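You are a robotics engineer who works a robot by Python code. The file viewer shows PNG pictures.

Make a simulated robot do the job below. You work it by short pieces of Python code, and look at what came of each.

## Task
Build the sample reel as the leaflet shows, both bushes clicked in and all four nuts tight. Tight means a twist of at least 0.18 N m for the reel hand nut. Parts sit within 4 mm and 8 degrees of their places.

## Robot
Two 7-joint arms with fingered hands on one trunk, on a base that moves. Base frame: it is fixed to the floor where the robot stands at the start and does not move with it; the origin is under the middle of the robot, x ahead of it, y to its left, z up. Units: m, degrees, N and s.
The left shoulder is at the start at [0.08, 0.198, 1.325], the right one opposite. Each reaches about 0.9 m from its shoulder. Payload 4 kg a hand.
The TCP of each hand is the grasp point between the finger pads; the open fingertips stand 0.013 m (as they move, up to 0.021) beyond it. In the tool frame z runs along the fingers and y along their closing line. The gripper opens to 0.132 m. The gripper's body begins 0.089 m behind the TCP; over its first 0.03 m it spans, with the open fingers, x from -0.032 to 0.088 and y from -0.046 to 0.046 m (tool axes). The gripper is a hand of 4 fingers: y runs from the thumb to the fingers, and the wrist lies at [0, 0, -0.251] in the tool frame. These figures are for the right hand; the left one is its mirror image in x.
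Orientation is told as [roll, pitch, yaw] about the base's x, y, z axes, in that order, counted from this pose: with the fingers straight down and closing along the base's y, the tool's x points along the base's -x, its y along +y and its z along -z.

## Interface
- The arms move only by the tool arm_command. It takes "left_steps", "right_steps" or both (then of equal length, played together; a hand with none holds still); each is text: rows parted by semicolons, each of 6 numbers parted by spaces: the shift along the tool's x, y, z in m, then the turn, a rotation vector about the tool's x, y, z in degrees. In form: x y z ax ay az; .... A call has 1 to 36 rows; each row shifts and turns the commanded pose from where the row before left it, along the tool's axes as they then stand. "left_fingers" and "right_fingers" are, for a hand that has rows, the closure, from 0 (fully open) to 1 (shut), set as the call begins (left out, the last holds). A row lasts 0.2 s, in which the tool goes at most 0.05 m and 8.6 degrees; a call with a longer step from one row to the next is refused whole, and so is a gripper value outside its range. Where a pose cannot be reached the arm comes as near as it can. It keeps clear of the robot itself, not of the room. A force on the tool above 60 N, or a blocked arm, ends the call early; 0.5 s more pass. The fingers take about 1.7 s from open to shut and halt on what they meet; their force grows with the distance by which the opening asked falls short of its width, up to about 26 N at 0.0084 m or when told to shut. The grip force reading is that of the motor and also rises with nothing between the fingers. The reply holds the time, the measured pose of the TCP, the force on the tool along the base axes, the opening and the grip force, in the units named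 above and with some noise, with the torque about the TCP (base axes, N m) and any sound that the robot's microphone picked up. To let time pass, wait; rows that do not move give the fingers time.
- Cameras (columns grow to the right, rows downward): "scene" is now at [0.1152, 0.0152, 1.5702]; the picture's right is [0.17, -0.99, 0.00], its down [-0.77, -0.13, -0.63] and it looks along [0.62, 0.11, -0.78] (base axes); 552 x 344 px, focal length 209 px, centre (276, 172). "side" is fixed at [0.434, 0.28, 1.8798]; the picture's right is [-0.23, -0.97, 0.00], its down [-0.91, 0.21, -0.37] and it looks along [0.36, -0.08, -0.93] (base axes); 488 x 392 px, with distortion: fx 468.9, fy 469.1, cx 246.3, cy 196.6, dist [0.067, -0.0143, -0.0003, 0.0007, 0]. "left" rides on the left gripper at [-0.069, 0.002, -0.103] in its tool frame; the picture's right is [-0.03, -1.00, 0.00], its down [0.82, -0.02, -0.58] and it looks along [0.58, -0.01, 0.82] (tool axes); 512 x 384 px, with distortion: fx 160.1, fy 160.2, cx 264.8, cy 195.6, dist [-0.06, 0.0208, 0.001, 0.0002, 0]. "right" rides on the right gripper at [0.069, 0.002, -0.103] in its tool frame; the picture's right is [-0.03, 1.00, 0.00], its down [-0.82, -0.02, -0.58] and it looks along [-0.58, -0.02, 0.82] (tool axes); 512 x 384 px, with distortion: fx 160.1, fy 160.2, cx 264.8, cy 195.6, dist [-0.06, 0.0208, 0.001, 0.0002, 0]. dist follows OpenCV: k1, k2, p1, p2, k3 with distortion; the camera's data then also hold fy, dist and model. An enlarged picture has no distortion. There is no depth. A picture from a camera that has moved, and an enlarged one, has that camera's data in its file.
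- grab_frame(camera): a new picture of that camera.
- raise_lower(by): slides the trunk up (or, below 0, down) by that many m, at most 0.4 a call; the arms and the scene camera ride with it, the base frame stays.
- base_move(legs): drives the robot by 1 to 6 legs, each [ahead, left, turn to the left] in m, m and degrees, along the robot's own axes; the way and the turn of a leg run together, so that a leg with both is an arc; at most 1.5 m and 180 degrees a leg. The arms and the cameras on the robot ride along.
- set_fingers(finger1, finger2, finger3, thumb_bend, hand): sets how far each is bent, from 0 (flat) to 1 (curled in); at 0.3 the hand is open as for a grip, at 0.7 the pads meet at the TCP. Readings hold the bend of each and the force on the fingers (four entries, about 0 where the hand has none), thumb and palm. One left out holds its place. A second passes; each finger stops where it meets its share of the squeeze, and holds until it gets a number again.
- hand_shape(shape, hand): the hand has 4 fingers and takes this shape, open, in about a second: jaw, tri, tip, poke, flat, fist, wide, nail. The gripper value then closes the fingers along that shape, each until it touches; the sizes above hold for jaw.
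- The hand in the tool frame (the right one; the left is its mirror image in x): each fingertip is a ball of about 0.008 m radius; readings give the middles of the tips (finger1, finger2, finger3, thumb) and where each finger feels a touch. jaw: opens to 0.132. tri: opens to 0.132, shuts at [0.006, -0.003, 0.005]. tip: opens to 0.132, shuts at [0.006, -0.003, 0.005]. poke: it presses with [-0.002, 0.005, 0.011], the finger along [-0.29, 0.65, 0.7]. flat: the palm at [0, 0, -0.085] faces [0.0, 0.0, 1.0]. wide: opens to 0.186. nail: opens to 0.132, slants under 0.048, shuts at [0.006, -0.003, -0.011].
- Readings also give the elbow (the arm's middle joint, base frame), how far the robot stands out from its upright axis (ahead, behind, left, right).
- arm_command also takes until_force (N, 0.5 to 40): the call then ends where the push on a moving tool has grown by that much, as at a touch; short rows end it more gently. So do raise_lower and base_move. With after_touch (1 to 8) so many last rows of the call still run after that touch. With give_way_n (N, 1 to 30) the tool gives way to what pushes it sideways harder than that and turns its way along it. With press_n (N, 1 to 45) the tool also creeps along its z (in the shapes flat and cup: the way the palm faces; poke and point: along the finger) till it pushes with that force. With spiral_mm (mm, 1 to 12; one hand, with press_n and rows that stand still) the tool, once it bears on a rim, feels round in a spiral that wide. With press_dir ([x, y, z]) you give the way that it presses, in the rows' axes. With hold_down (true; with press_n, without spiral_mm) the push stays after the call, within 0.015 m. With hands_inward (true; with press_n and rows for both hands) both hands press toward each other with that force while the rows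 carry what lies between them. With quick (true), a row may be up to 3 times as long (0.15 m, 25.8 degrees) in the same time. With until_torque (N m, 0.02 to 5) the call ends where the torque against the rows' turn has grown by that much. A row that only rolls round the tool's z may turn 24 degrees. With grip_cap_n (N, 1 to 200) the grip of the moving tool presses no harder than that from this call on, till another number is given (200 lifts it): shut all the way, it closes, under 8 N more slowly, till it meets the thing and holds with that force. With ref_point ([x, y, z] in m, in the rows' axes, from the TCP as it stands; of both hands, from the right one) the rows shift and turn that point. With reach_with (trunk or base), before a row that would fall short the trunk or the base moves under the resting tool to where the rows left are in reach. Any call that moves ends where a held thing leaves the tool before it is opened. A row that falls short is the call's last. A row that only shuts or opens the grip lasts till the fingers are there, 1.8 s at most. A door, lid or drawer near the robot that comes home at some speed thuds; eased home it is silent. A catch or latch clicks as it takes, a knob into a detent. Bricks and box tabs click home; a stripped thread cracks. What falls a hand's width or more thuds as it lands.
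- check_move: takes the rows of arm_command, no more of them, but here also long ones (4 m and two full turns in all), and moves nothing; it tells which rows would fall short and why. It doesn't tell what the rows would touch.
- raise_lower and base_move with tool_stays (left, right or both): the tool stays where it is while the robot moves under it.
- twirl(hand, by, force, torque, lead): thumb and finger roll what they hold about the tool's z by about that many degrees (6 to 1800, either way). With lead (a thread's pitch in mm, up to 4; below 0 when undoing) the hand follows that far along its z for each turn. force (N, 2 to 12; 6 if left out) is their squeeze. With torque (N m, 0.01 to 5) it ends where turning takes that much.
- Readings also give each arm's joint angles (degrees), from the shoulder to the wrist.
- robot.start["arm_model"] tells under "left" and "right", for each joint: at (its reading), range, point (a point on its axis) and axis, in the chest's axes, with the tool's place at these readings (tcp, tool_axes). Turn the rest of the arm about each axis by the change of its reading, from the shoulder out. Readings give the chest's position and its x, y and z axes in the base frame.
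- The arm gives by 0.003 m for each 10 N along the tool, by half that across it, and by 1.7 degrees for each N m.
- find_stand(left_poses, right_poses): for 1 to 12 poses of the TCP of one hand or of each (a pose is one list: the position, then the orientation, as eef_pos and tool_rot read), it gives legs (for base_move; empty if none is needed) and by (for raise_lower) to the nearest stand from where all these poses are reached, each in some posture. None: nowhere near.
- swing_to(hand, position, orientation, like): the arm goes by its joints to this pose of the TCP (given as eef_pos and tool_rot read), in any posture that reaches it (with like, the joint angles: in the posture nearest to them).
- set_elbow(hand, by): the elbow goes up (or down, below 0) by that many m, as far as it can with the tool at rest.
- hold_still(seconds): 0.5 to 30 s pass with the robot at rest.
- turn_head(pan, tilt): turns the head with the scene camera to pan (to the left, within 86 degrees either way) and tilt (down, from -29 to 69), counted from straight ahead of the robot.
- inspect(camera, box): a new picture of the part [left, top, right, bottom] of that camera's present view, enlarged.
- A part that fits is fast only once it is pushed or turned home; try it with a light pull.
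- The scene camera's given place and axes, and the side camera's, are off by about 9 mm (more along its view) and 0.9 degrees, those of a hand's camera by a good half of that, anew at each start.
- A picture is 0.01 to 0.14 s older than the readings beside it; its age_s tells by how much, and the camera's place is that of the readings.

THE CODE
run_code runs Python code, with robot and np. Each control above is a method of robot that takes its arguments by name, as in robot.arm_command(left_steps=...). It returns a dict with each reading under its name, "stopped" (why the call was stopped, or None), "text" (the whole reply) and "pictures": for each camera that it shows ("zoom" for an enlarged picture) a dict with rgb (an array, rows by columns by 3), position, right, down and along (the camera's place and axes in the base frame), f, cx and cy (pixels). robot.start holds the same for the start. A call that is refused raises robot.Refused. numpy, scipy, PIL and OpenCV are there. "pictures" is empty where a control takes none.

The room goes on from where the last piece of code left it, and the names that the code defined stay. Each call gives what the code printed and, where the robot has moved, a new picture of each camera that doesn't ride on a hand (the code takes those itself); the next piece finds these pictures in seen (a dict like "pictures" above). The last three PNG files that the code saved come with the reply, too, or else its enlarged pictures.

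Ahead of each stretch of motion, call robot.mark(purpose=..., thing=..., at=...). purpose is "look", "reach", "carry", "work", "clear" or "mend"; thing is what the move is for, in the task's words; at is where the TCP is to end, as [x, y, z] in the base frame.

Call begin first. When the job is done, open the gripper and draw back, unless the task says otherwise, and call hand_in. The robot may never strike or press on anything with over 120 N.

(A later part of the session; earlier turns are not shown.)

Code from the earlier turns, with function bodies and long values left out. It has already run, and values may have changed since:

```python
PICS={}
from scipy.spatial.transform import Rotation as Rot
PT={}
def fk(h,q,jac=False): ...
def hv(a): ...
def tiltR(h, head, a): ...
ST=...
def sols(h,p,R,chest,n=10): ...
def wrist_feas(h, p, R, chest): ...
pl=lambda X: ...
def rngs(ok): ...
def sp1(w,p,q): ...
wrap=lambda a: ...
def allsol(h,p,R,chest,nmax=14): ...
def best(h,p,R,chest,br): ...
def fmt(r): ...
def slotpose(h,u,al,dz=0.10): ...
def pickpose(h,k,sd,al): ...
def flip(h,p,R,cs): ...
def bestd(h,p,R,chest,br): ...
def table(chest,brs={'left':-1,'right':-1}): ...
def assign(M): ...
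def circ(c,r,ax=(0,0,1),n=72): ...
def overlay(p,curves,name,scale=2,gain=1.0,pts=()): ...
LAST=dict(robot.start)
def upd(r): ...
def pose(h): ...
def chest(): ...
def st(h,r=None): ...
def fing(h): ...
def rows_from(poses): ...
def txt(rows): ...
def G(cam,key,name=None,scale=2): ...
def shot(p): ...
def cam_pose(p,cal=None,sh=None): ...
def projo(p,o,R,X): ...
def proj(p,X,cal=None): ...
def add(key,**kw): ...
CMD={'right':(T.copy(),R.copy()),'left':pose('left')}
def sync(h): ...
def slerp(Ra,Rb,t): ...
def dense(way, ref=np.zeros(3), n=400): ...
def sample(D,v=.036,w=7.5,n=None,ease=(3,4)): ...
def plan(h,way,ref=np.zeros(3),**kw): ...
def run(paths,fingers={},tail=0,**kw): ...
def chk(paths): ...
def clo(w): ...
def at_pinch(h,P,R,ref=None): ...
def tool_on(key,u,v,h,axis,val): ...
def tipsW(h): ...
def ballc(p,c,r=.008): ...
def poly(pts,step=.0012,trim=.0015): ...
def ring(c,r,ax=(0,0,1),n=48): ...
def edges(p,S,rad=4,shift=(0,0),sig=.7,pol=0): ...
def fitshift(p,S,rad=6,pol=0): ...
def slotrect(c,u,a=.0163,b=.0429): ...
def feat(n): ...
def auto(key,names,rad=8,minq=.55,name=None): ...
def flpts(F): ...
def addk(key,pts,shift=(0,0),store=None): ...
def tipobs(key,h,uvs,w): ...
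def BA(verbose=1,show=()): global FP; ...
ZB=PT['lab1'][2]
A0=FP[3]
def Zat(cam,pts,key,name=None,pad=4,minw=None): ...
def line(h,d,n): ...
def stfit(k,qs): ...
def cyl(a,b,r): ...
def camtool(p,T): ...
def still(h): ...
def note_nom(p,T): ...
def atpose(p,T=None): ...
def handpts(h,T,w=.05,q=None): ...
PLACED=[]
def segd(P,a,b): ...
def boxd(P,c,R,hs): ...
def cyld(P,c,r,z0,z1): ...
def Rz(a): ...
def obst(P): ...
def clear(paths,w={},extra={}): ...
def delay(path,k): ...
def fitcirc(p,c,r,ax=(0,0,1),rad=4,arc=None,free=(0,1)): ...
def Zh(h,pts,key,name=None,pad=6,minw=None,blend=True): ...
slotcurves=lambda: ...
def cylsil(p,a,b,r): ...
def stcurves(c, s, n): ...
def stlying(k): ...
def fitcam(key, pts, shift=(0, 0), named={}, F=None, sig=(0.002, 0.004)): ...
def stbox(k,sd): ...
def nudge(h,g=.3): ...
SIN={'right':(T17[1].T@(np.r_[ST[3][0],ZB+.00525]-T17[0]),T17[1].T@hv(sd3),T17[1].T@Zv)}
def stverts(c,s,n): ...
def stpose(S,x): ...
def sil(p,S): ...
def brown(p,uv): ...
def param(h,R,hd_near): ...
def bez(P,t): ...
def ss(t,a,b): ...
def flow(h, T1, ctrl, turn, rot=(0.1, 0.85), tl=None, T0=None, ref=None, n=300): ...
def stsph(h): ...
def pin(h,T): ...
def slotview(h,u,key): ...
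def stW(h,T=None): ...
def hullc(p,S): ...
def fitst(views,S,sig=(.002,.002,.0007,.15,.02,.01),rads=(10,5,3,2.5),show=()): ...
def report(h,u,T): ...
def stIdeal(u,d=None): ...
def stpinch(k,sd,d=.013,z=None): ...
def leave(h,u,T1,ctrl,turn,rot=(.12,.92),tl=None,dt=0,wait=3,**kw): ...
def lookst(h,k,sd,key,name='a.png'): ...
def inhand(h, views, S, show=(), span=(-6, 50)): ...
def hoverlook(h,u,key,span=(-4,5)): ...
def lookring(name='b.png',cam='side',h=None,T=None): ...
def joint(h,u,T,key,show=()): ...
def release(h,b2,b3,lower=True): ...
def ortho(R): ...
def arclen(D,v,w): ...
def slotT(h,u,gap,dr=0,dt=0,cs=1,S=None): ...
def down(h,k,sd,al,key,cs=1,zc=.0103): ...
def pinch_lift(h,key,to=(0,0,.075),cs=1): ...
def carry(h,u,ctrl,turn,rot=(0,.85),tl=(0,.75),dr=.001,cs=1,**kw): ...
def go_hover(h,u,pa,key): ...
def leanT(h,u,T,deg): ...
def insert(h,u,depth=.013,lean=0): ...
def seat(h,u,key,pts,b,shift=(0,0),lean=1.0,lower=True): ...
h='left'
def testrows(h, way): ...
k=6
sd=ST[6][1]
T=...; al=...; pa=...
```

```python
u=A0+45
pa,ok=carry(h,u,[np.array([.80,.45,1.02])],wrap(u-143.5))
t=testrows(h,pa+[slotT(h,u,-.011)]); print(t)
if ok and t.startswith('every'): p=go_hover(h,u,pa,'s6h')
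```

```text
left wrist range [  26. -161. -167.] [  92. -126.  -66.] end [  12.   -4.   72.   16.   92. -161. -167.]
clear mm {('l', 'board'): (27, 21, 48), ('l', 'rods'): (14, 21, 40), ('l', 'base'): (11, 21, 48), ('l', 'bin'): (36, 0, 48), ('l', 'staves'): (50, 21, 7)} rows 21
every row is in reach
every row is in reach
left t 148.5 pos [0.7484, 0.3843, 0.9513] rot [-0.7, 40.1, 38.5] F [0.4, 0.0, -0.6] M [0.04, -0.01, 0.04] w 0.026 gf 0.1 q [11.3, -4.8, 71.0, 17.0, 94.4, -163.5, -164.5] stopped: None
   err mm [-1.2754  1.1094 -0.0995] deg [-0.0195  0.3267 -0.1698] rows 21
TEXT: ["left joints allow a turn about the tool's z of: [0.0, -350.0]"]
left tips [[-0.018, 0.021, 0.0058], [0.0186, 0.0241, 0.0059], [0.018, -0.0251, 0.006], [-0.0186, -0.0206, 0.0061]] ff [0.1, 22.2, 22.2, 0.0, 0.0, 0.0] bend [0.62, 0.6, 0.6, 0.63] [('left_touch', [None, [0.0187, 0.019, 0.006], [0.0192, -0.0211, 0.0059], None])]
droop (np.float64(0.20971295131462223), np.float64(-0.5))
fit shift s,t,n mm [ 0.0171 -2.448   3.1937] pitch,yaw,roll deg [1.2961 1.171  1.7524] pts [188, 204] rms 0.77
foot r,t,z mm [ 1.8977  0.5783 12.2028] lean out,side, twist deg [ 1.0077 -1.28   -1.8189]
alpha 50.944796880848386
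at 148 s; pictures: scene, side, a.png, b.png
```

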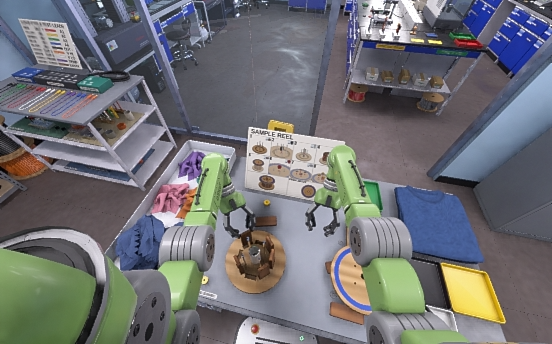

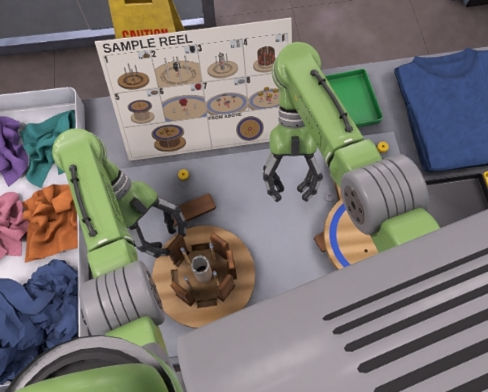

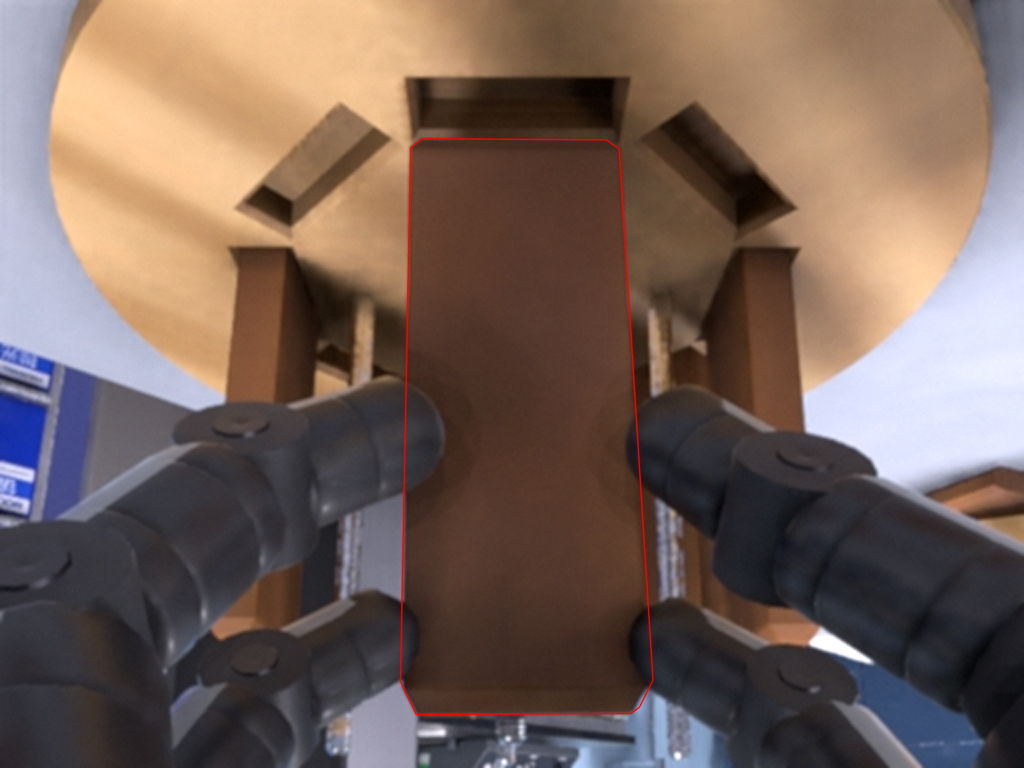

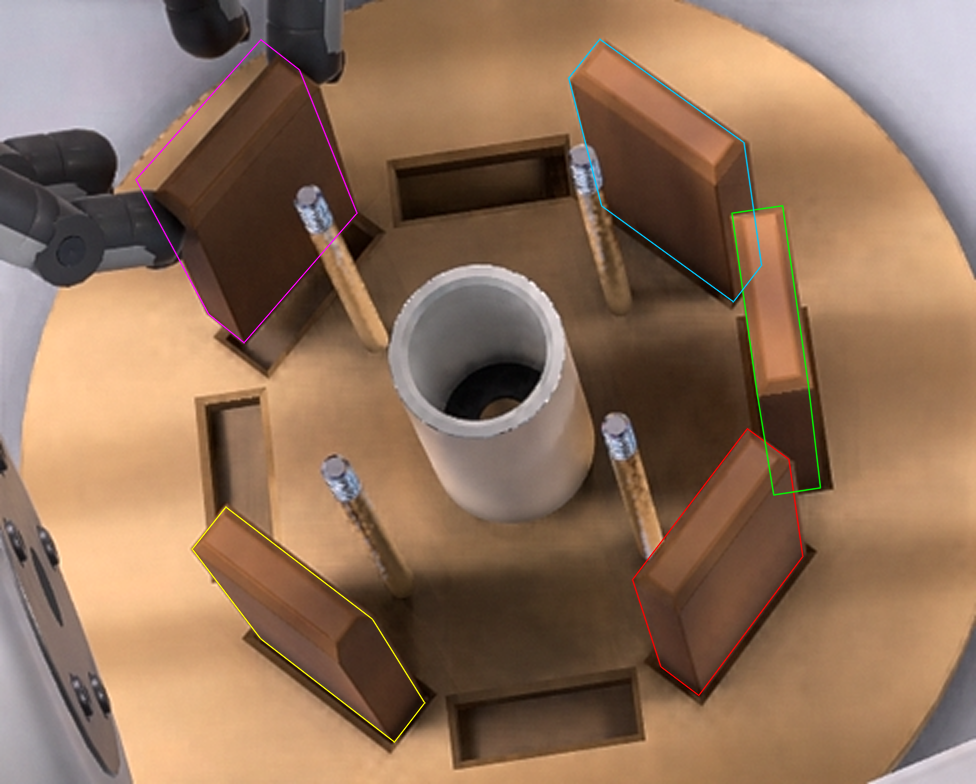

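```python
pts=[(404,77),(632,77),(340,102),(391,139),(292,227),(235,208),(696,102),(797,208),(737,236),(641,139),(229,247),(292,247),(802,248),(737,248)]
q=fitcam('s6h',pts,(0,0)); T=(q['T'][0],ortho(q['T'][1]))
overlay(q,slotcurves(),'a.png',gain=1.3)
joint(h,u,T,'s6hj',['c.png','b.png'])
print(testrows(h,[CMD[h],slotT(h,u,.003),slotT(h,u,-.013)]))
```

```text
s6h [('k10', 1), ('k11', 3), ('k21', 1), ('k22', 13), ('k23', 12), ('k20', 1), ('k00', 2), ('k01', 1), ('k02', 5), ('k03', 14), ('k31', 2), ('k32', 1), ('k70', 2), ('k73', 3)]
  tool shift [-0.4923 -0.2378 -0.8447]
  cam shift mm [-0.3885 -0.301  -0.9567] deg [-0.0053  0.0692 -0.044 ] rms px 4.700435527392301
fit shift s,t,n mm [-0.0152 -0.3321  2.5912] pitch,yaw,roll deg [1.5522 0.2012 0.8168] pts [174, 102] rms 0.66
foot r,t,z mm [ 1.2573  0.8851 11.5408] lean out,side, twist deg [ 2.6044 -1.5843 -2.6387]
every row is in reach
at 148 s; pictures: scene, side, a.png, c.png, b.png
```

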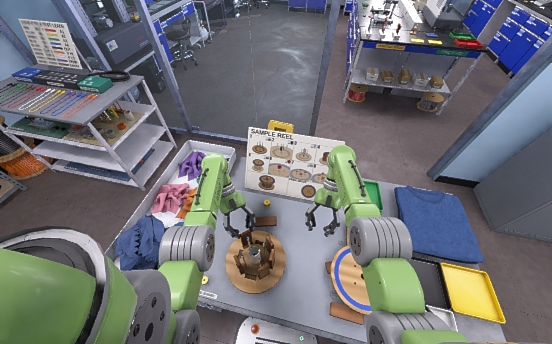

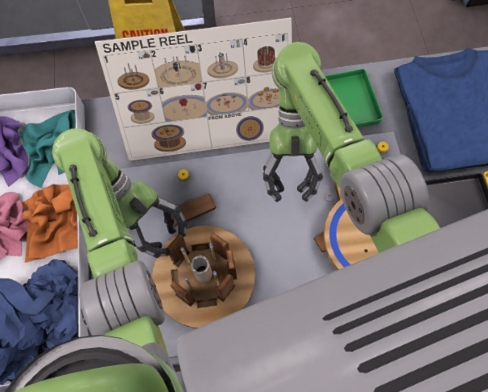

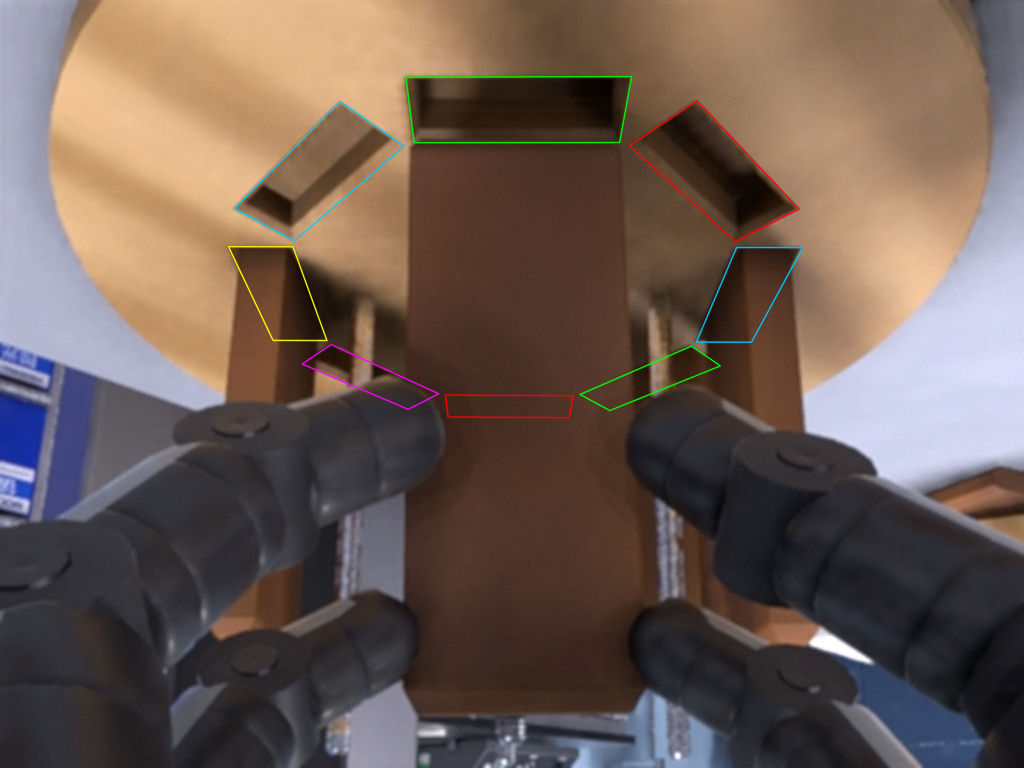

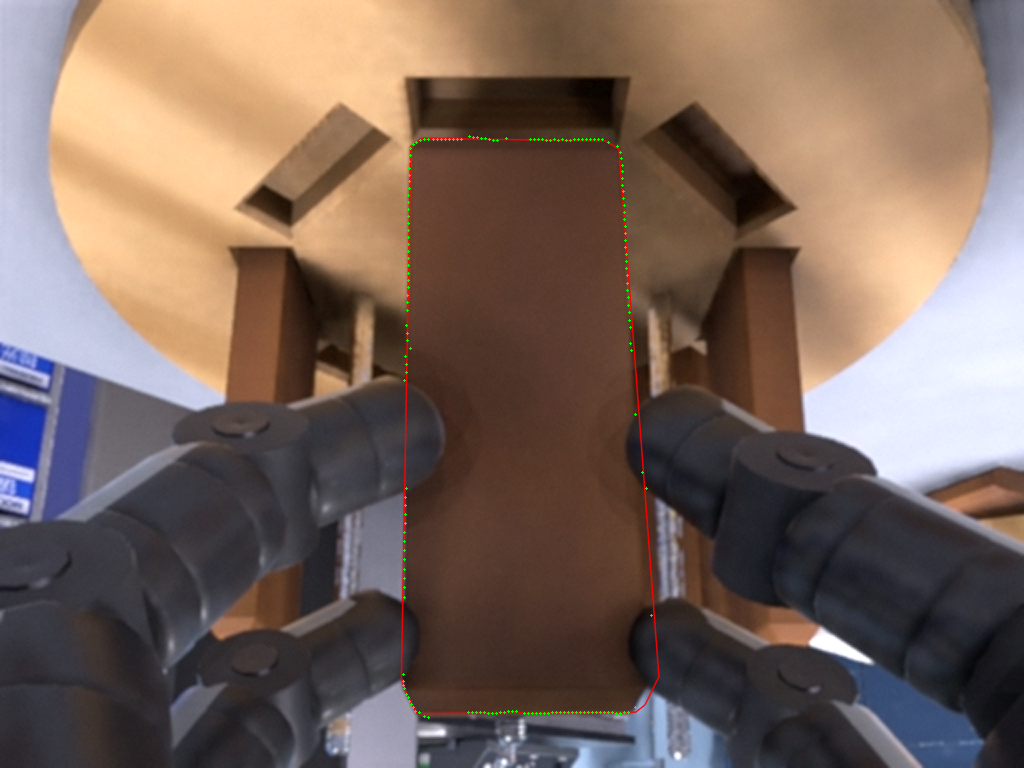

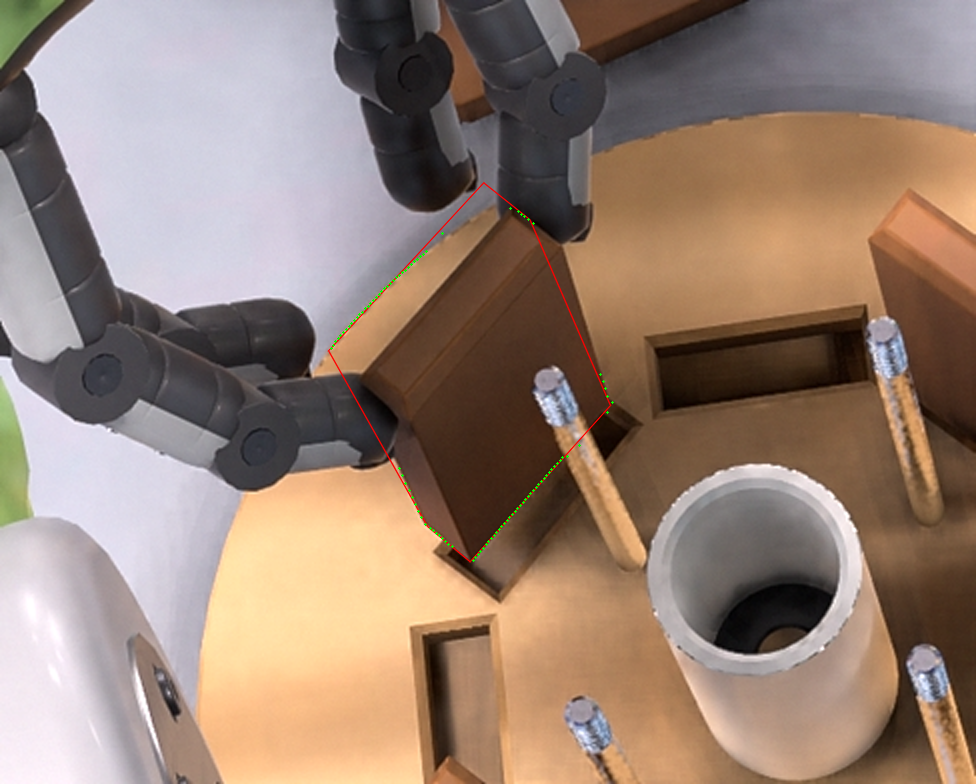

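```python
c,s,n=stW(h,T); foot=c+s*.055
Rr=Rot.from_rotvec(hv(u+90)*np.radians(-3.6)).as_matrix()
s2,n2=Rr@s,Rr@n
if -(s2@hv(u))>-(s@hv(u)): Rr=Rr.T; s2,n2=Rr@s,Rr@n
c2=foot-s2*.055
SIN[h]=(T[1].T@(c2-T[0]),T[1].T@s2,T[1].T@n2); report(h,u,T)
p_=PICS['s6hj']; p_=atpose(p_,T); ps=PICS['s6hjs']
S=fitst([p_,ps],stW(h,T),sig=(.004,.003,.004,.1,.03,.02),rads=(5,4,3,2.5),show=['c.png','b.png'])
SIN[h]=(T[1].T@(S[0]-T[0]),T[1].T@S[1],T[1].T@S[2]); report(h,u,T); print(SIN[h])
```

```text
foot r,t,z mm [ 1.2573  0.8851 11.5408] lean out,side, twist deg [-0.9932 -1.5843 -2.6387]
fit shift s,t,n mm [ 0.1917  0.3778 -0.4116] pitch,yaw,roll deg [-0.4956 -0.2437 -0.6359] pts [188, 153] rms 0.67
foot r,t,z mm [ 1.6873  0.7969 11.324 ] lean out,side, twist deg [-1.4786 -1.3207 -2.0161]
(array([-0.0075,  0.0002,  0.0409]), array([-0.663 ,  0.0346,  0.7478]), array([-0.7483,  0.0013, -0.6634]))
at 148 s; pictures: c.png, b.png
```

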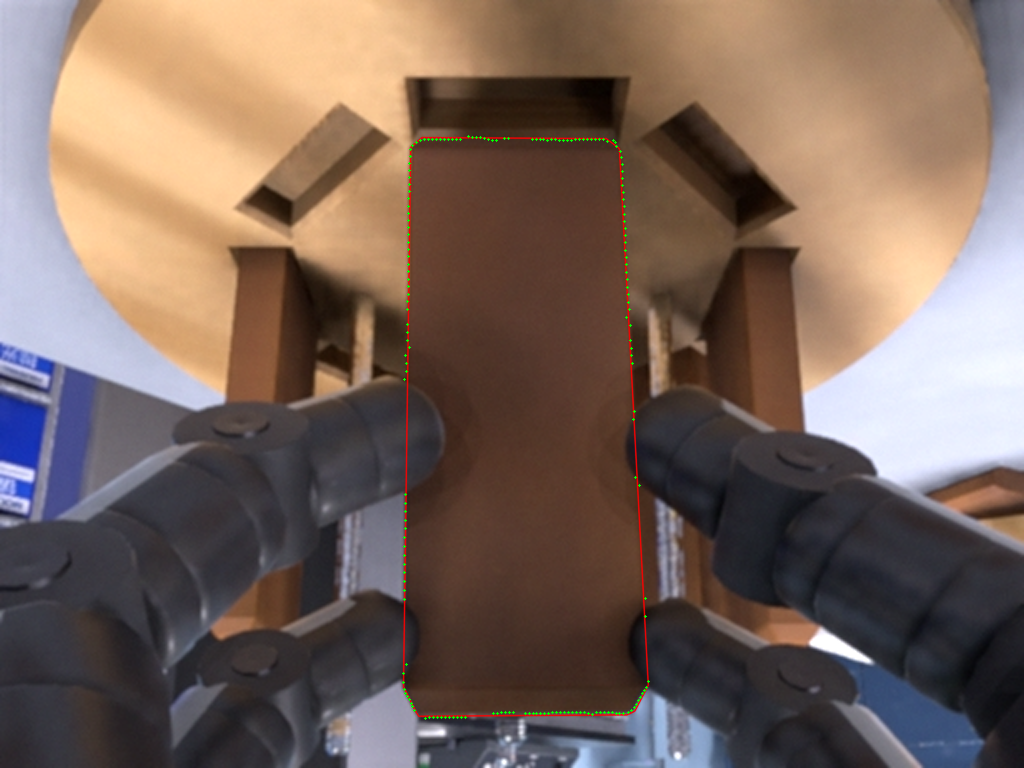

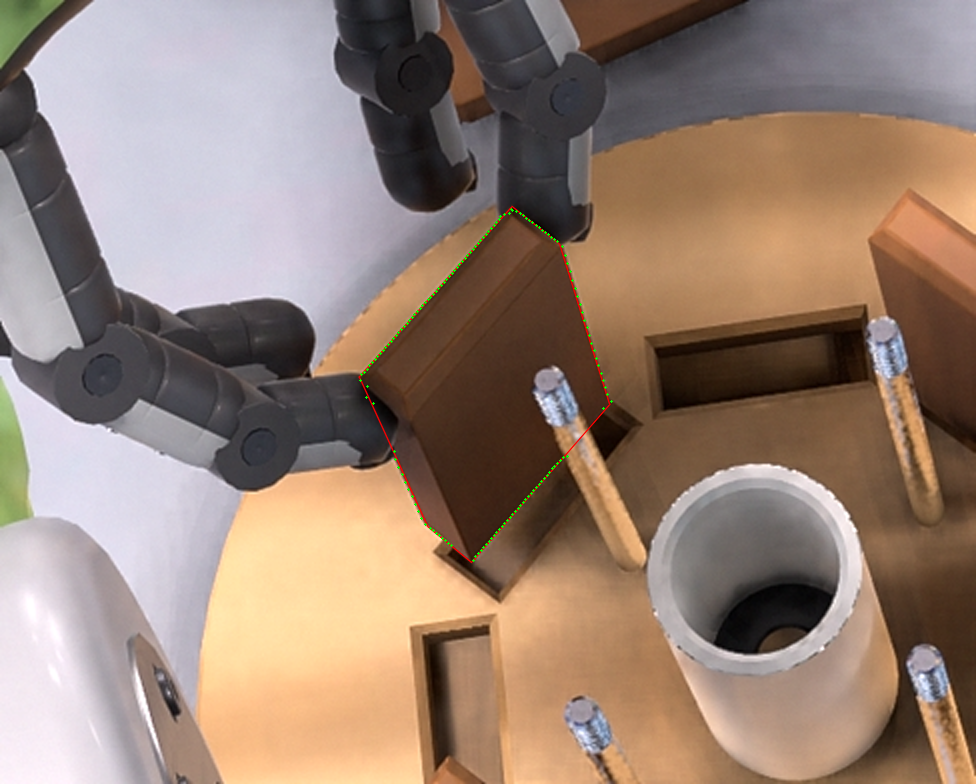

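```python
for g in (.003,-.012): print(fmt(best(h,*leanT(h,u,slotT(h,u,g),-.5),chest(),-1)))
z=insert(h,u,lean=-.5); print(z)
if z<-.008: PLACED.append(u); release(h,.576,.576)
else: lookring(h=h)
```

```text
2[95,-162,-166]
2[95,-162,-166]
left t 150.8 pos [0.7499, 0.3854, 0.928] rot [-2.8, 40.6, 39.0] F [0.6, 0.2, 0.6] M [-0.01, 0.04, -0.02] w 0.0261 gf 0.1 q [12.8, -3.6, 63.0, 23.1, 92.3, -159.8, -168.2] stopped: stopped in row 8 (left hand): the force on the tool changed by as much as was asked; the commanded pose now lies on the row's line, as far along as the tool got
   err mm [3.12   0.8644 2.0684] deg [ 0.1672 -0.4154 -0.1721] rows 8
TEXT: ["left joints allow a turn about the tool's z of: [0.0, -350.0]", "stopped in row 8 (left hand): the force on the tool changed by as much as was asked; the commanded pose now lies on the row's line, as far along as the tool got"]
left tips [[-0.018, 0.021, 0.0058], [0.018, 0.0238, 0.0051], [0.018, -0.0251, 0.006], [-0.0186, -0.0206, 0.0061]] ff [0.0, 23.7, 23.5, 0.0, 0.1, 0.1] bend [0.62, 0.6, 0.6, 0.63] [('left_touch', [None, [0.0183, 0.0186, 0.006], [0.0179, -0.0207, 0.0065], None])]
foot r,t,z mm [  0.       0.     -11.6525] lean out,side, twist deg [-0.5  0.  -0. ]
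-0.011652514602602748
left t 151.8 pos [0.748, 0.3845, 0.9289] rot [-2.8, 40.6, 39.0] F [0.1, -0.9, -0.3] M [0.0, -0.01, 0.03] w 0.0263 gf 0.1 q [12.7, -4.1, 63.3, 23.3, 92.4, -159.8, -168.2] stopped: None
left tips [[-0.018, 0.021, 0.0058], [0.0181, 0.0297, 0.006], [0.0185, -0.03, 0.0059], [-0.0186, -0.0206, 0.0061]] ff [0.0, 0.0, 0.1, 0.1, 0.0, 0.1] bend [0.62, 0.56, 0.56, 0.63] [('left_touch', [None, [0.0183, 0.0186, 0.006], [0.0179, -0.0207, 0.0065], None])]
at 152 s; pictures: scene, side, a.png, b.png
```

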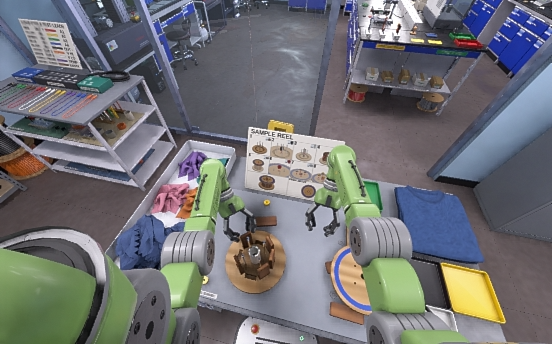

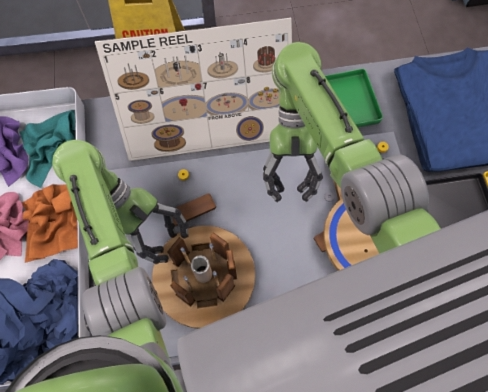

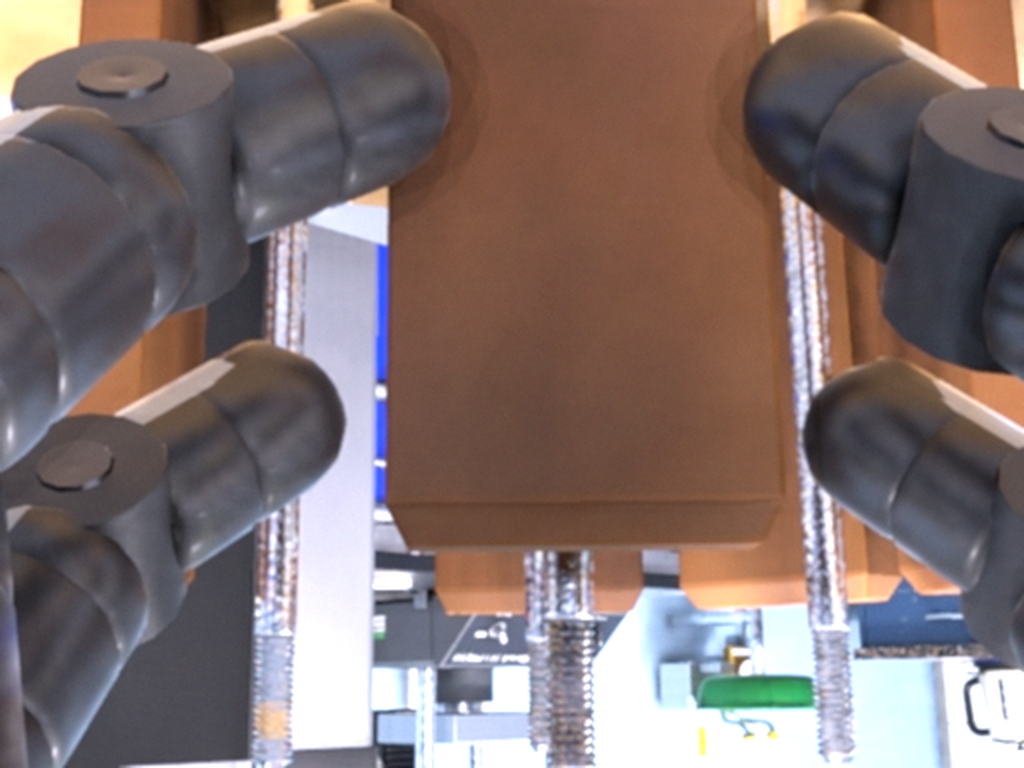

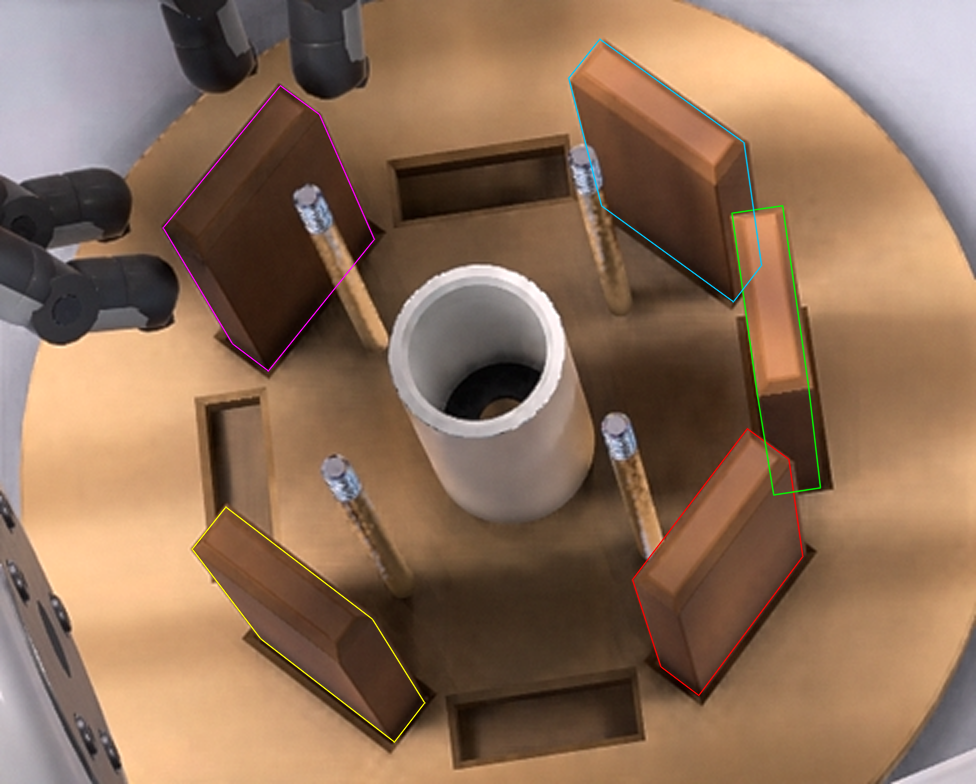

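```python
print({k:np.round(v,4) for k,v in PT.items() if k in('fc','FL','FR','NL','NR','red','w1','w2','w3','w4','n1','n2','n3','n4')})
nudge('left',.6)
for al in (28,33,38): print(al,fmt(bestd('left',*pickpose('left',2,103.2,al),chest(),-1)),fmt(bestd('left',*slotpose('left',A0+90,al+2),chest(),-1)))
sd=103.2; al=33
T1=at_pinch('left',stpinch(2,sd,.014,ZB+.052),tiltR('left',sd,al))
paL=leave('left',u,T1,[np.array([.86,.36,1.0]),pin('left',T1)+[0,0,.05]],64,wait=0,rot=(.1,.9),tl=(.25,.95))
FN=np.array([-np.sin(np.radians(2.6)),0,np.cos(np.radians(2.6))])
def flR(phi,N):
    x=hv(phi)-N*(hv(phi)@N); x/=np.linalg.norm(x); z=-N; return np.array([x,np.cross(z,x),z]).T
HF=np.array([.018,.074,.005])
Rr=flR(-133,FN); Th=(PT['fc']+FN*.05-Rr@HF,Rr)
D=flow('right',Th,[np.array([.77,.02,.99]),Th[0]+[0,0,.04]],-120,rot=(0,.9),ref=np.zeros(3))
paR=sample(D,v=.04,w=8.2,ease=(2,4))
n=max(len(paL),len(paR)); print(len(paL),len(paR))
clear({'left':paL,'right':paR},{'left':.055,'right':.13}); chk({'left':paL,'right':paR})
```

```text
{'w1': array([0.8895, 0.5212, 0.8348]), 'n1': array([0.9368, 0.3311, 0.8471]), 'w2': array([0.9082, 0.0137, 0.8348]), 'w4': array([0.613 , 0.0341, 0.8348]), 'red': array([ 0.9202, -0.0614,  0.8538]), 'n2': array([ 0.9033, -0.1651,  0.8469]), 'fc': array([ 0.681 , -0.067 ,  0.8649]), 'FL': array([ 0.7116, -0.04  ,  0.8663]), 'FR': array([ 0.7078, -0.0977,  0.8662]), 'NL': array([ 0.6537, -0.0362,  0.8638]), 'NR': array([ 0.6501, -0.0937,  0.8636]), 'w3': array([ 0.8074, -0.0016,  0.8349]), 'n3': array([0.636 , 0.5438, 0.8469]), 'n4': array([0.5839, 0.4948, 0.8469])}
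28 58[12,-106,-103] 12[107,-152,-157]
33 56[10,-108,-100] 14[104,-150,-156]
38 -- 14[98,-146,-158]
20 20
left wrist range [  17. -163. -171.] [  95. -122.  -96.] end [ -27.   20.   43.   14.   17. -122.  -96.]
right wrist range [  37. -166. -173.] [  90. -110. -118.] end [  19.  -44.   84.   53.   37. -110. -121.]
clear mm {('l', 'board'): (43, 19, 0), ('l', 'rods'): (32, 0, 7), ('l', 'base'): (39, 19, 0), ('l', 'staves'): (6, 0, 7), ('r', 'flange'): (38, 19, 0)} rows 19
check: every row is in reach
left fingertips at the last pose, as now bent (base frame): [[0.828, 0.311, 0.904], [0.826, 0.28, 0.883], [0.885, 0.294, 0.883], [0.869, 0.322, 0.903]]
right fingertips at the last pose, as now bent (base frame): [[0.717, -0.103, 0.917], [0.737, -0.072, 0.916], [0.778, -0.111, 0.918], [0.748, -0.132, 0.918]]
at 152 s; pictures: scene, side
```

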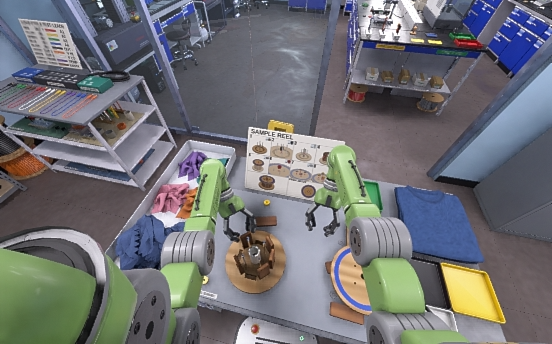

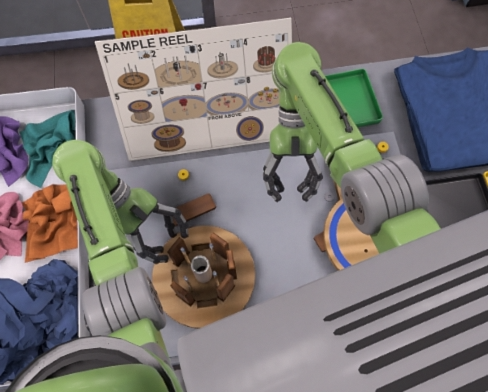

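```python
robot.mark(purpose='reach',thing='stave',at=paL[-1][0].tolist())
r=run({'left':paL,'right':paR},{'left':clo(.058),'right':0}); nudge('left'); nudge('right')
p=lookst('left',2,103.2,'s2pre','a.png'); lookring(cam='scene')
p=Zh('right',circ(PT['fc'],.12,n=12),'flh'); overlay(p,[circ(PT['fc'],.115,FN),circ(PT['fc'],.00985,FN)]+[circ(PT[n],.0035,FN) for n in('FL','FR','NL','NR')],'c.png')
```

```text
left t 154.7 pos [0.8447, 0.3519, 0.9623] rot [-0.3, 4.6, 81.2] F [0.9, -0.8, -0.2] M [-0.02, -0.02, 0.02] w 0.0572 gf 0.0 q [-3.6, -14.6, 67.5, 50.0, 51.1, -129.1, -137.5] stopped: stopped in row 13 (right hand): the arm was blocked (arm near the robot's body); the commanded pose is now the measured one
   err mm [-7.1056 53.3859 64.2612] deg [-37.7874  -1.7498 -21.2758] rows 19
right t 154.7 pos [0.7572, -0.0461, 0.9672] rot [-0.9, -14.7, 88.3] F [0.0, 0.0, 1.3] M [0.01, -0.01, -0.04] w 0.1318 gf 0.0 q [19.1, -40.7, 87.1, 52.8, 60.6, -128.3, -148.9] stopped: stopped in row 13 (right hand): the arm was blocked (arm near the robot's body); the commanded pose is now the measured one
   err mm [12.3876 58.1591 44.373 ] deg [12.6083 -4.0773 41.2059] rows 19
TEXT: ["left joints allow a turn about the tool's z of: [50.0, -320.0]", "right joints allow a turn about the tool's z of: [10.0, -50.0]", 'stops so far: 1', "stopped in row 13 (right hand): the arm was blocked (arm near the robot's body); the commanded pose is now the measured one"]
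fit shift s,t,n mm [0.6757 0.0741 0.2369] pitch,yaw,roll deg [-0.3626 -0.4105 -0.024 ] pts [237] rms 0.33
((np.float64(0.845331393823851), np.float64(0.327117713840993)), np.float64(-77.21039576808793))
at 155 s; pictures: scene, side, a.png, b.png, c.png
```

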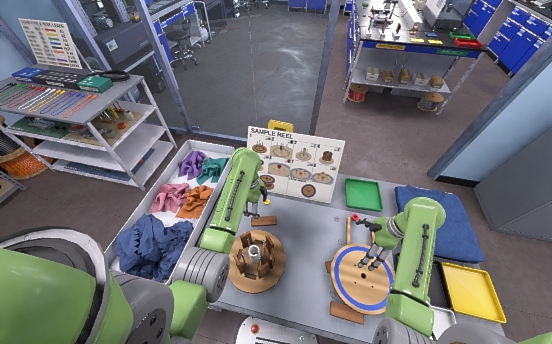

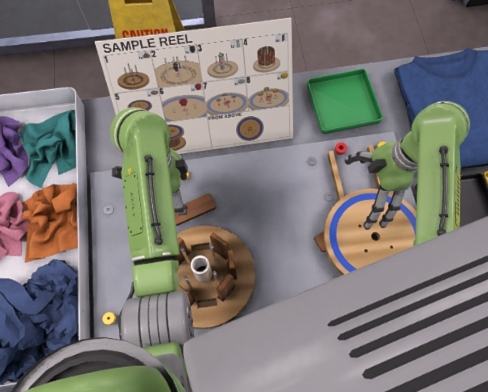

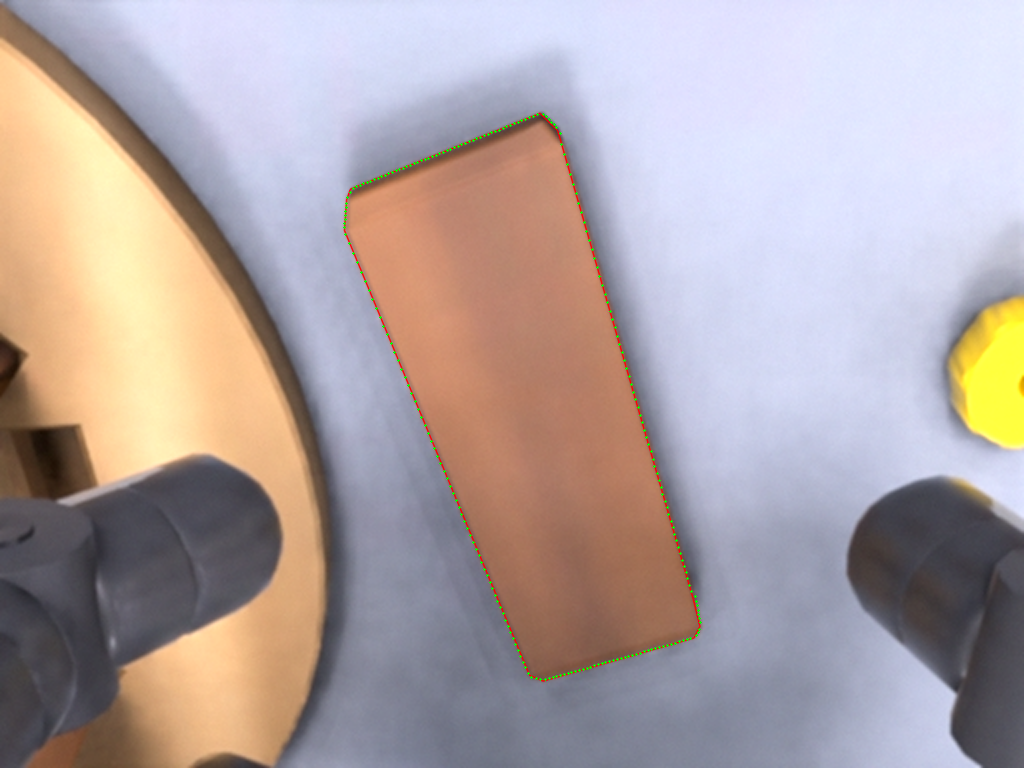

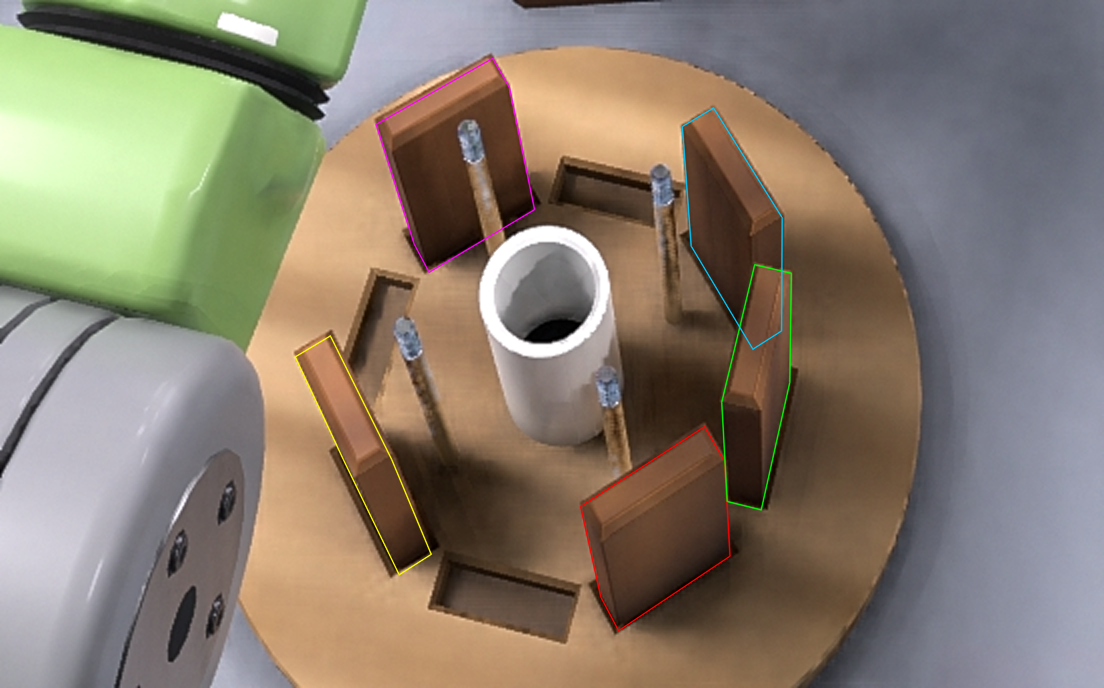

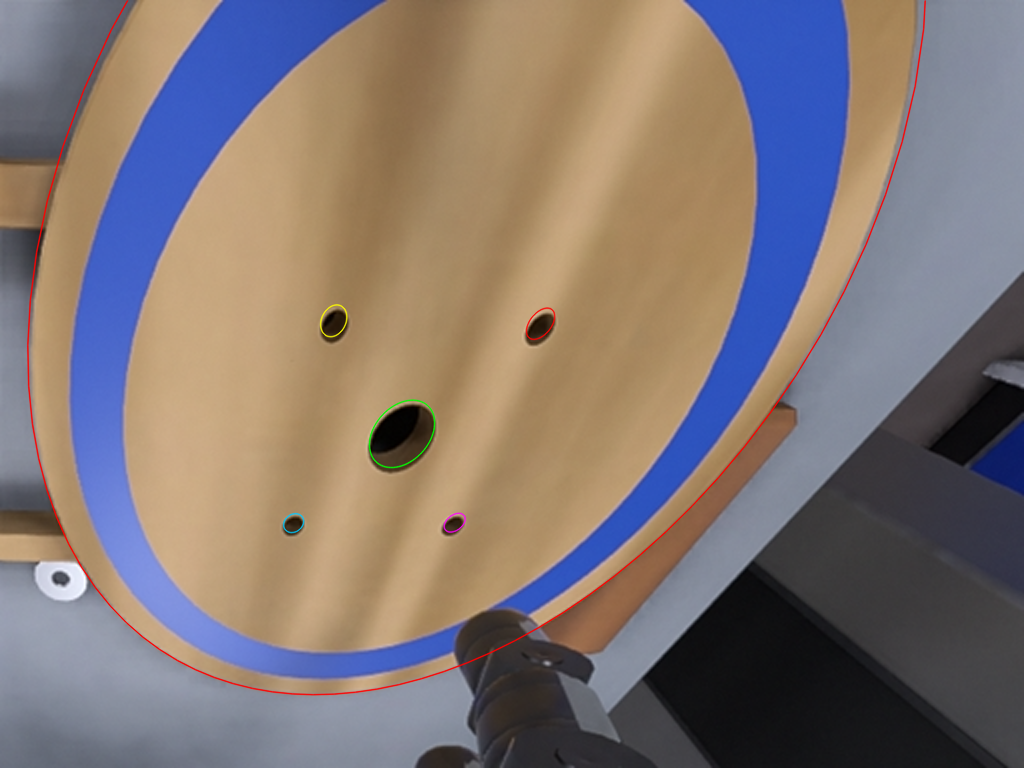

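```python
print({k:v for k,v in LAST.items() if 'elbow' in k}); print(chest())
for nm,T in (('now',CMD['right']),('hover',Th)):
    print(nm)
    for s in allsol('right',*T,chest()):
        if s[5]<0:
            J=fk('right',s,True)[3]+chest()[:3]; print(np.round(s),np.round(J[2],3),np.round(J[3],3),np.round(J[4],3))
h0=param('right',CMD['right'][1],-90); print(h0)
D=flow('right',Th,[Th[0]+[0,0.01,.03]],-133-h0[0],rot=(0,.9),ref=np.zeros(3)); paR=sample(D,v=.03,w=8,ease=(2,3)); chk({'right':paR})
```

```text
{'left_elbow': [0.5399, 0.3901, 1.1788], 'right_elbow': [0.4573, -0.01, 1.1974]}
[ 0.3481  0.2032  1.4155 -0.3   ]
now
[  19.  -42.   92.   46.   57. -123. -153.] [0.32  0.042 1.291] [ 0.464 -0.008  1.212] [ 0.56  -0.041  1.186]
[  19.  -42.   90.   50.   59. -126. -151.] [0.32  0.042 1.291] [ 0.46  -0.007  1.204] [ 0.556 -0.04   1.181]
[  19.  -39.   84.   56.   62. -131. -147.] [0.326 0.039 1.285] [ 0.462 -0.007  1.191] [ 0.559 -0.041  1.173]
[  19.  -36.   78.   60.   64. -133. -145.] [0.333 0.037 1.28 ] [ 0.464 -0.008  1.178] [ 0.561 -0.041  1.163]
[  19.  -34.   76.   62.   66. -136. -143.] [0.336 0.036 1.277] [ 0.467 -0.009  1.175] [ 0.565 -0.043  1.163]
[  19.  -32.   67.   71.   70. -141. -138.] [0.343 0.034 1.272] [ 0.464 -0.008  1.157] [ 0.562 -0.042  1.15 ]
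[  19.  -28.   64.   72.   72. -144. -135.] [0.351 0.031 1.268] [ 0.471 -0.01   1.152] [ 0.569 -0.044  1.148]
[  19.  -27.   60.   77.   75. -147. -132.] [0.354 0.03  1.266] [ 0.469 -0.009  1.144] [ 0.567 -0.043  1.143]
[  19.  -22.   52.   82.   78. -151. -129.] [0.366 0.026 1.26 ] [ 0.474 -0.011  1.132] [ 0.572 -0.045  1.134]
[  19.  -16.   40.   90.   86. -159. -121.] [0.381 0.02  1.255] [ 0.476 -0.012  1.115] [ 0.574 -0.046  1.122]
[  19.  -14.   35.   94.   91. -165. -115.] [0.389 0.018 1.252] [ 0.481 -0.014  1.11 ] [ 0.579 -0.047  1.12 ]
[  19.  -12.   31.   98.  100. -174. -106.] [0.393 0.016 1.251] [ 0.477 -0.012  1.104] [ 0.575 -0.046  1.117]
hover
[  19.  -46.   91.   46.   34. -106. -123.] [0.311 0.045 1.3  ] [ 0.447 -0.002  1.206] [ 0.539 -0.034  1.17 ]
[  19.  -45.   88.   48.   35. -108. -122.] [0.314 0.044 1.297] [ 0.447 -0.002  1.199] [ 0.541 -0.035  1.165]
[  19.  -44.   82.   56.   38. -113. -120.] [0.317 0.043 1.294] [ 0.443 -0.001  1.185] [ 0.537 -0.033  1.157]
[  19.  -42.   79.   59.   39. -115. -118.] [0.32  0.042 1.291] [ 0.443 -0.001  1.178] [ 0.538 -0.034  1.153]
[  19.  -40.   76.   62.   40. -117. -117.] [0.323 0.041 1.288] [ 0.443 -0.001  1.172] [ 0.539 -0.034  1.149]
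[  19.  -34.   66.   70.   43. -121. -115.] [0.337 0.036 1.277] [ 0.448 -0.002  1.152] [ 0.544 -0.036  1.134]
[  19.  -34.   64.   72.   44. -124. -113.] [0.337 0.036 1.277] [ 0.444 -0.001  1.149] [ 0.542 -0.035  1.134]
[  19.  -32.   58.   77.   45. -126. -112.] [0.343 0.034 1.272] [ 0.445 -0.001  1.138] [ 0.543 -0.035  1.126]
[  19.  -28.   54.   80.   47. -129. -110.] [0.351 0.031 1.268] [ 0.449 -0.003  1.131] [ 0.547 -0.037  1.122]
[  19.  -22.   43.   88.   50. -134. -107.] [0.366 0.026 1.26 ] [ 0.453 -0.004  1.116] [ 0.552 -0.038  1.112]
[  19.  -18.   33.   95.   52. -137. -105.] [0.377 0.022 1.256] [ 0.45  -0.003  1.102] [ 0.549 -0.037  1.101]
[  19.  -16.   30.   98.   54. -139. -103.] [0.381 0.021 1.255] [ 0.45  -0.003  1.099] [ 0.549 -0.037  1.101]
[  19.   -1.    1.  114.   59. -146.  -98.] [0.422 0.006 1.248] [ 0.455 -0.005  1.08 ] [ 0.553 -0.039  1.086]
[  19.    8.  -16.  124.   62. -149.  -95.] [ 0.447 -0.002  1.249] [ 0.459 -0.006  1.078] [ 0.557 -0.04   1.087]
(np.float64(-91.92839972583317), np.float64(-14.70335874691656))
check: every row is in reach
right fingertips at the last pose, as now bent (base frame): [[0.677, -0.066, 0.915], [0.703, -0.04, 0.915], [0.811, -0.141, 0.921], [0.787, -0.168, 0.919]]
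at 155 s; pictures: scene, side
```

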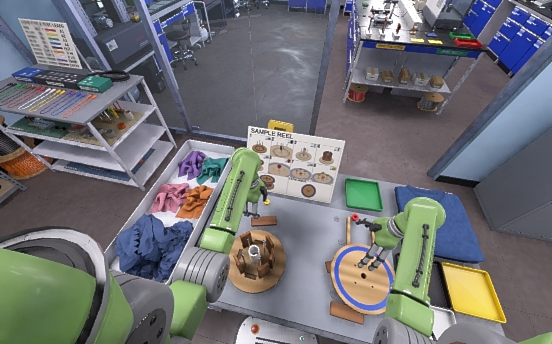

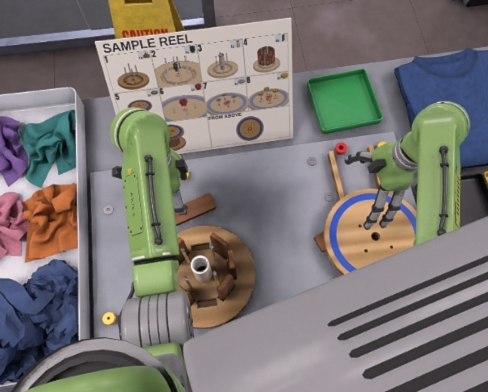

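```python
robot.mark(purpose='mend',thing='upper flange',at=CMD['right'][0].tolist())
r=upd(robot.set_elbow(hand='right',by=-.05)); st('right'); print(LAST['right_elbow']); nudge('right',.5); nudge('left',.5)
sd=ST[2][1]+180; al=33
T1=at_pinch('left',stpinch(2,sd,.014,ZB+.04),tiltR('left',sd,al)); h0=param('left',CMD['left'][1],80)
paL=sample(flow('left',T1,[pin('left',T1)+[0,0.01,.04]],sd-h0[0],rot=(0,.9)),v=.03,w=8,ease=(2,3))
h0=param('right',CMD['right'][1],-90)
paR=sample(flow('right',Th,[Th[0]+[0,0.01,.03]],-133-h0[0],rot=(0,.9),ref=np.zeros(3)),v=.03,w=8,ease=(2,3))
clear({'left':paL,'right':paR},{'left':.055,'right':.13})
t=robot.check_move(left_steps=txt(rows_from(paL)))['text']; t2=robot.check_move(right_steps=txt(rows_from(paR)))['text']; print(t[:60],t2[:60])
if t.startswith('every') and t2.startswith('every'):
    robot.mark(purpose='reach',thing='stave',at=paL[-1][0].tolist())
    r=run({'left':paL,'right':paR}); nudge('left'); nudge('right')
    p=lookst('left',2,sd,'s2pre','a.png')
    p=Zh('right',circ(PT['fc'],.06,n=12),'flh'); overlay(p,[circ(PT['fc'],.115,FN),circ(PT['fc'],.00985,FN)]+[circ(PT[n],.0035,FN) for n in('FL','FR','NL','NR')],'c.png')
```

```text
right t 155.6 pos [0.7569, -0.0464, 0.9674] rot [-0.9, -14.8, 88.5] F [-0.4, -0.7, 0.3] M [0.01, -0.02, -0.02] w 0.1318 gf 0.1 q [19.1, -40.1, 85.8, 54.4, 61.6, -129.8, -147.7] stopped: None
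[0.4604, -0.009, 1.1921]
left wrist range [  16. -128. -139.] [  50. -118.  -98.] end [ -27.   20.   43.   12.   16. -120.  -98.]
right wrist range [  35. -128. -149.] [  60. -108. -121.] end [  19.  -46.   90.   48.   35. -108. -121.]
clear mm {('l', 'board'): (31, 9, 0), ('l', 'base'): (30, 9, 0), ('l', 'staves'): (44, 2, 15), ('r', 'flange'): (38, 9, 0)} rows 9
every row is in reach
left fingertips at the last pose, as n every row is in reach
right fingertips at the last pose, as 
left t 156.7 pos [0.8477, 0.3353, 0.942] rot [0.0, -3.0, 85.4] F [1.1, 0.1, 0.0] M [0.02, -0.02, -0.01] w 0.0572 gf 0.1 q [-10.2, -12.6, 65.5, 46.4, 40.0, -123.7, -131.6] stopped: stopped in row 4 (right hand): the arm was blocked (arm near the robot's body); the commanded pose is now the measured one
   err mm [-3.9686 36.0992 55.9612] deg [-30.0364  -2.1503 -16.9893] rows 9
right t 156.7 pos [0.7515, -0.0651, 0.9612] rot [-1.0, -12.4, 79.9] F [-0.1, -0.3, -0.2] M [0.03, -0.02, 0.02] w 0.1318 gf 0.0 q [21.1, -42.2, 84.6, 56.7, 56.3, -124.7, -145.4] stopped: stopped in row 4 (right hand): the arm was blocked (arm near the robot's body); the commanded pose is now the measured one
   err mm [ 6.6876 39.1591 38.373 ] deg [10.0479 -3.9973 32.8567] rows 9
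TEXT: ["left joints allow a turn about the tool's z of: [40.0, -310.0]", "right joints allow a turn about the tool's z of: [0.0, -60.0]", 'stops so far: 2', "stopped in row 4 (right hand): the arm was blocked (arm near the robot's body); the commanded pose is now the measured one"]
fit shift s,t,n mm [ 0.0197 -0.1477 -1.202 ] pitch,yaw,roll deg [-1.7073 -0.102   0.0164] pts [236] rms 0.32
((np.float64(0.8455208945166166), np.float64(0.32728396830380485)), np.float64(-77.31269569944455))
at 157 s; pictures: scene, side, a.png, c.png
```

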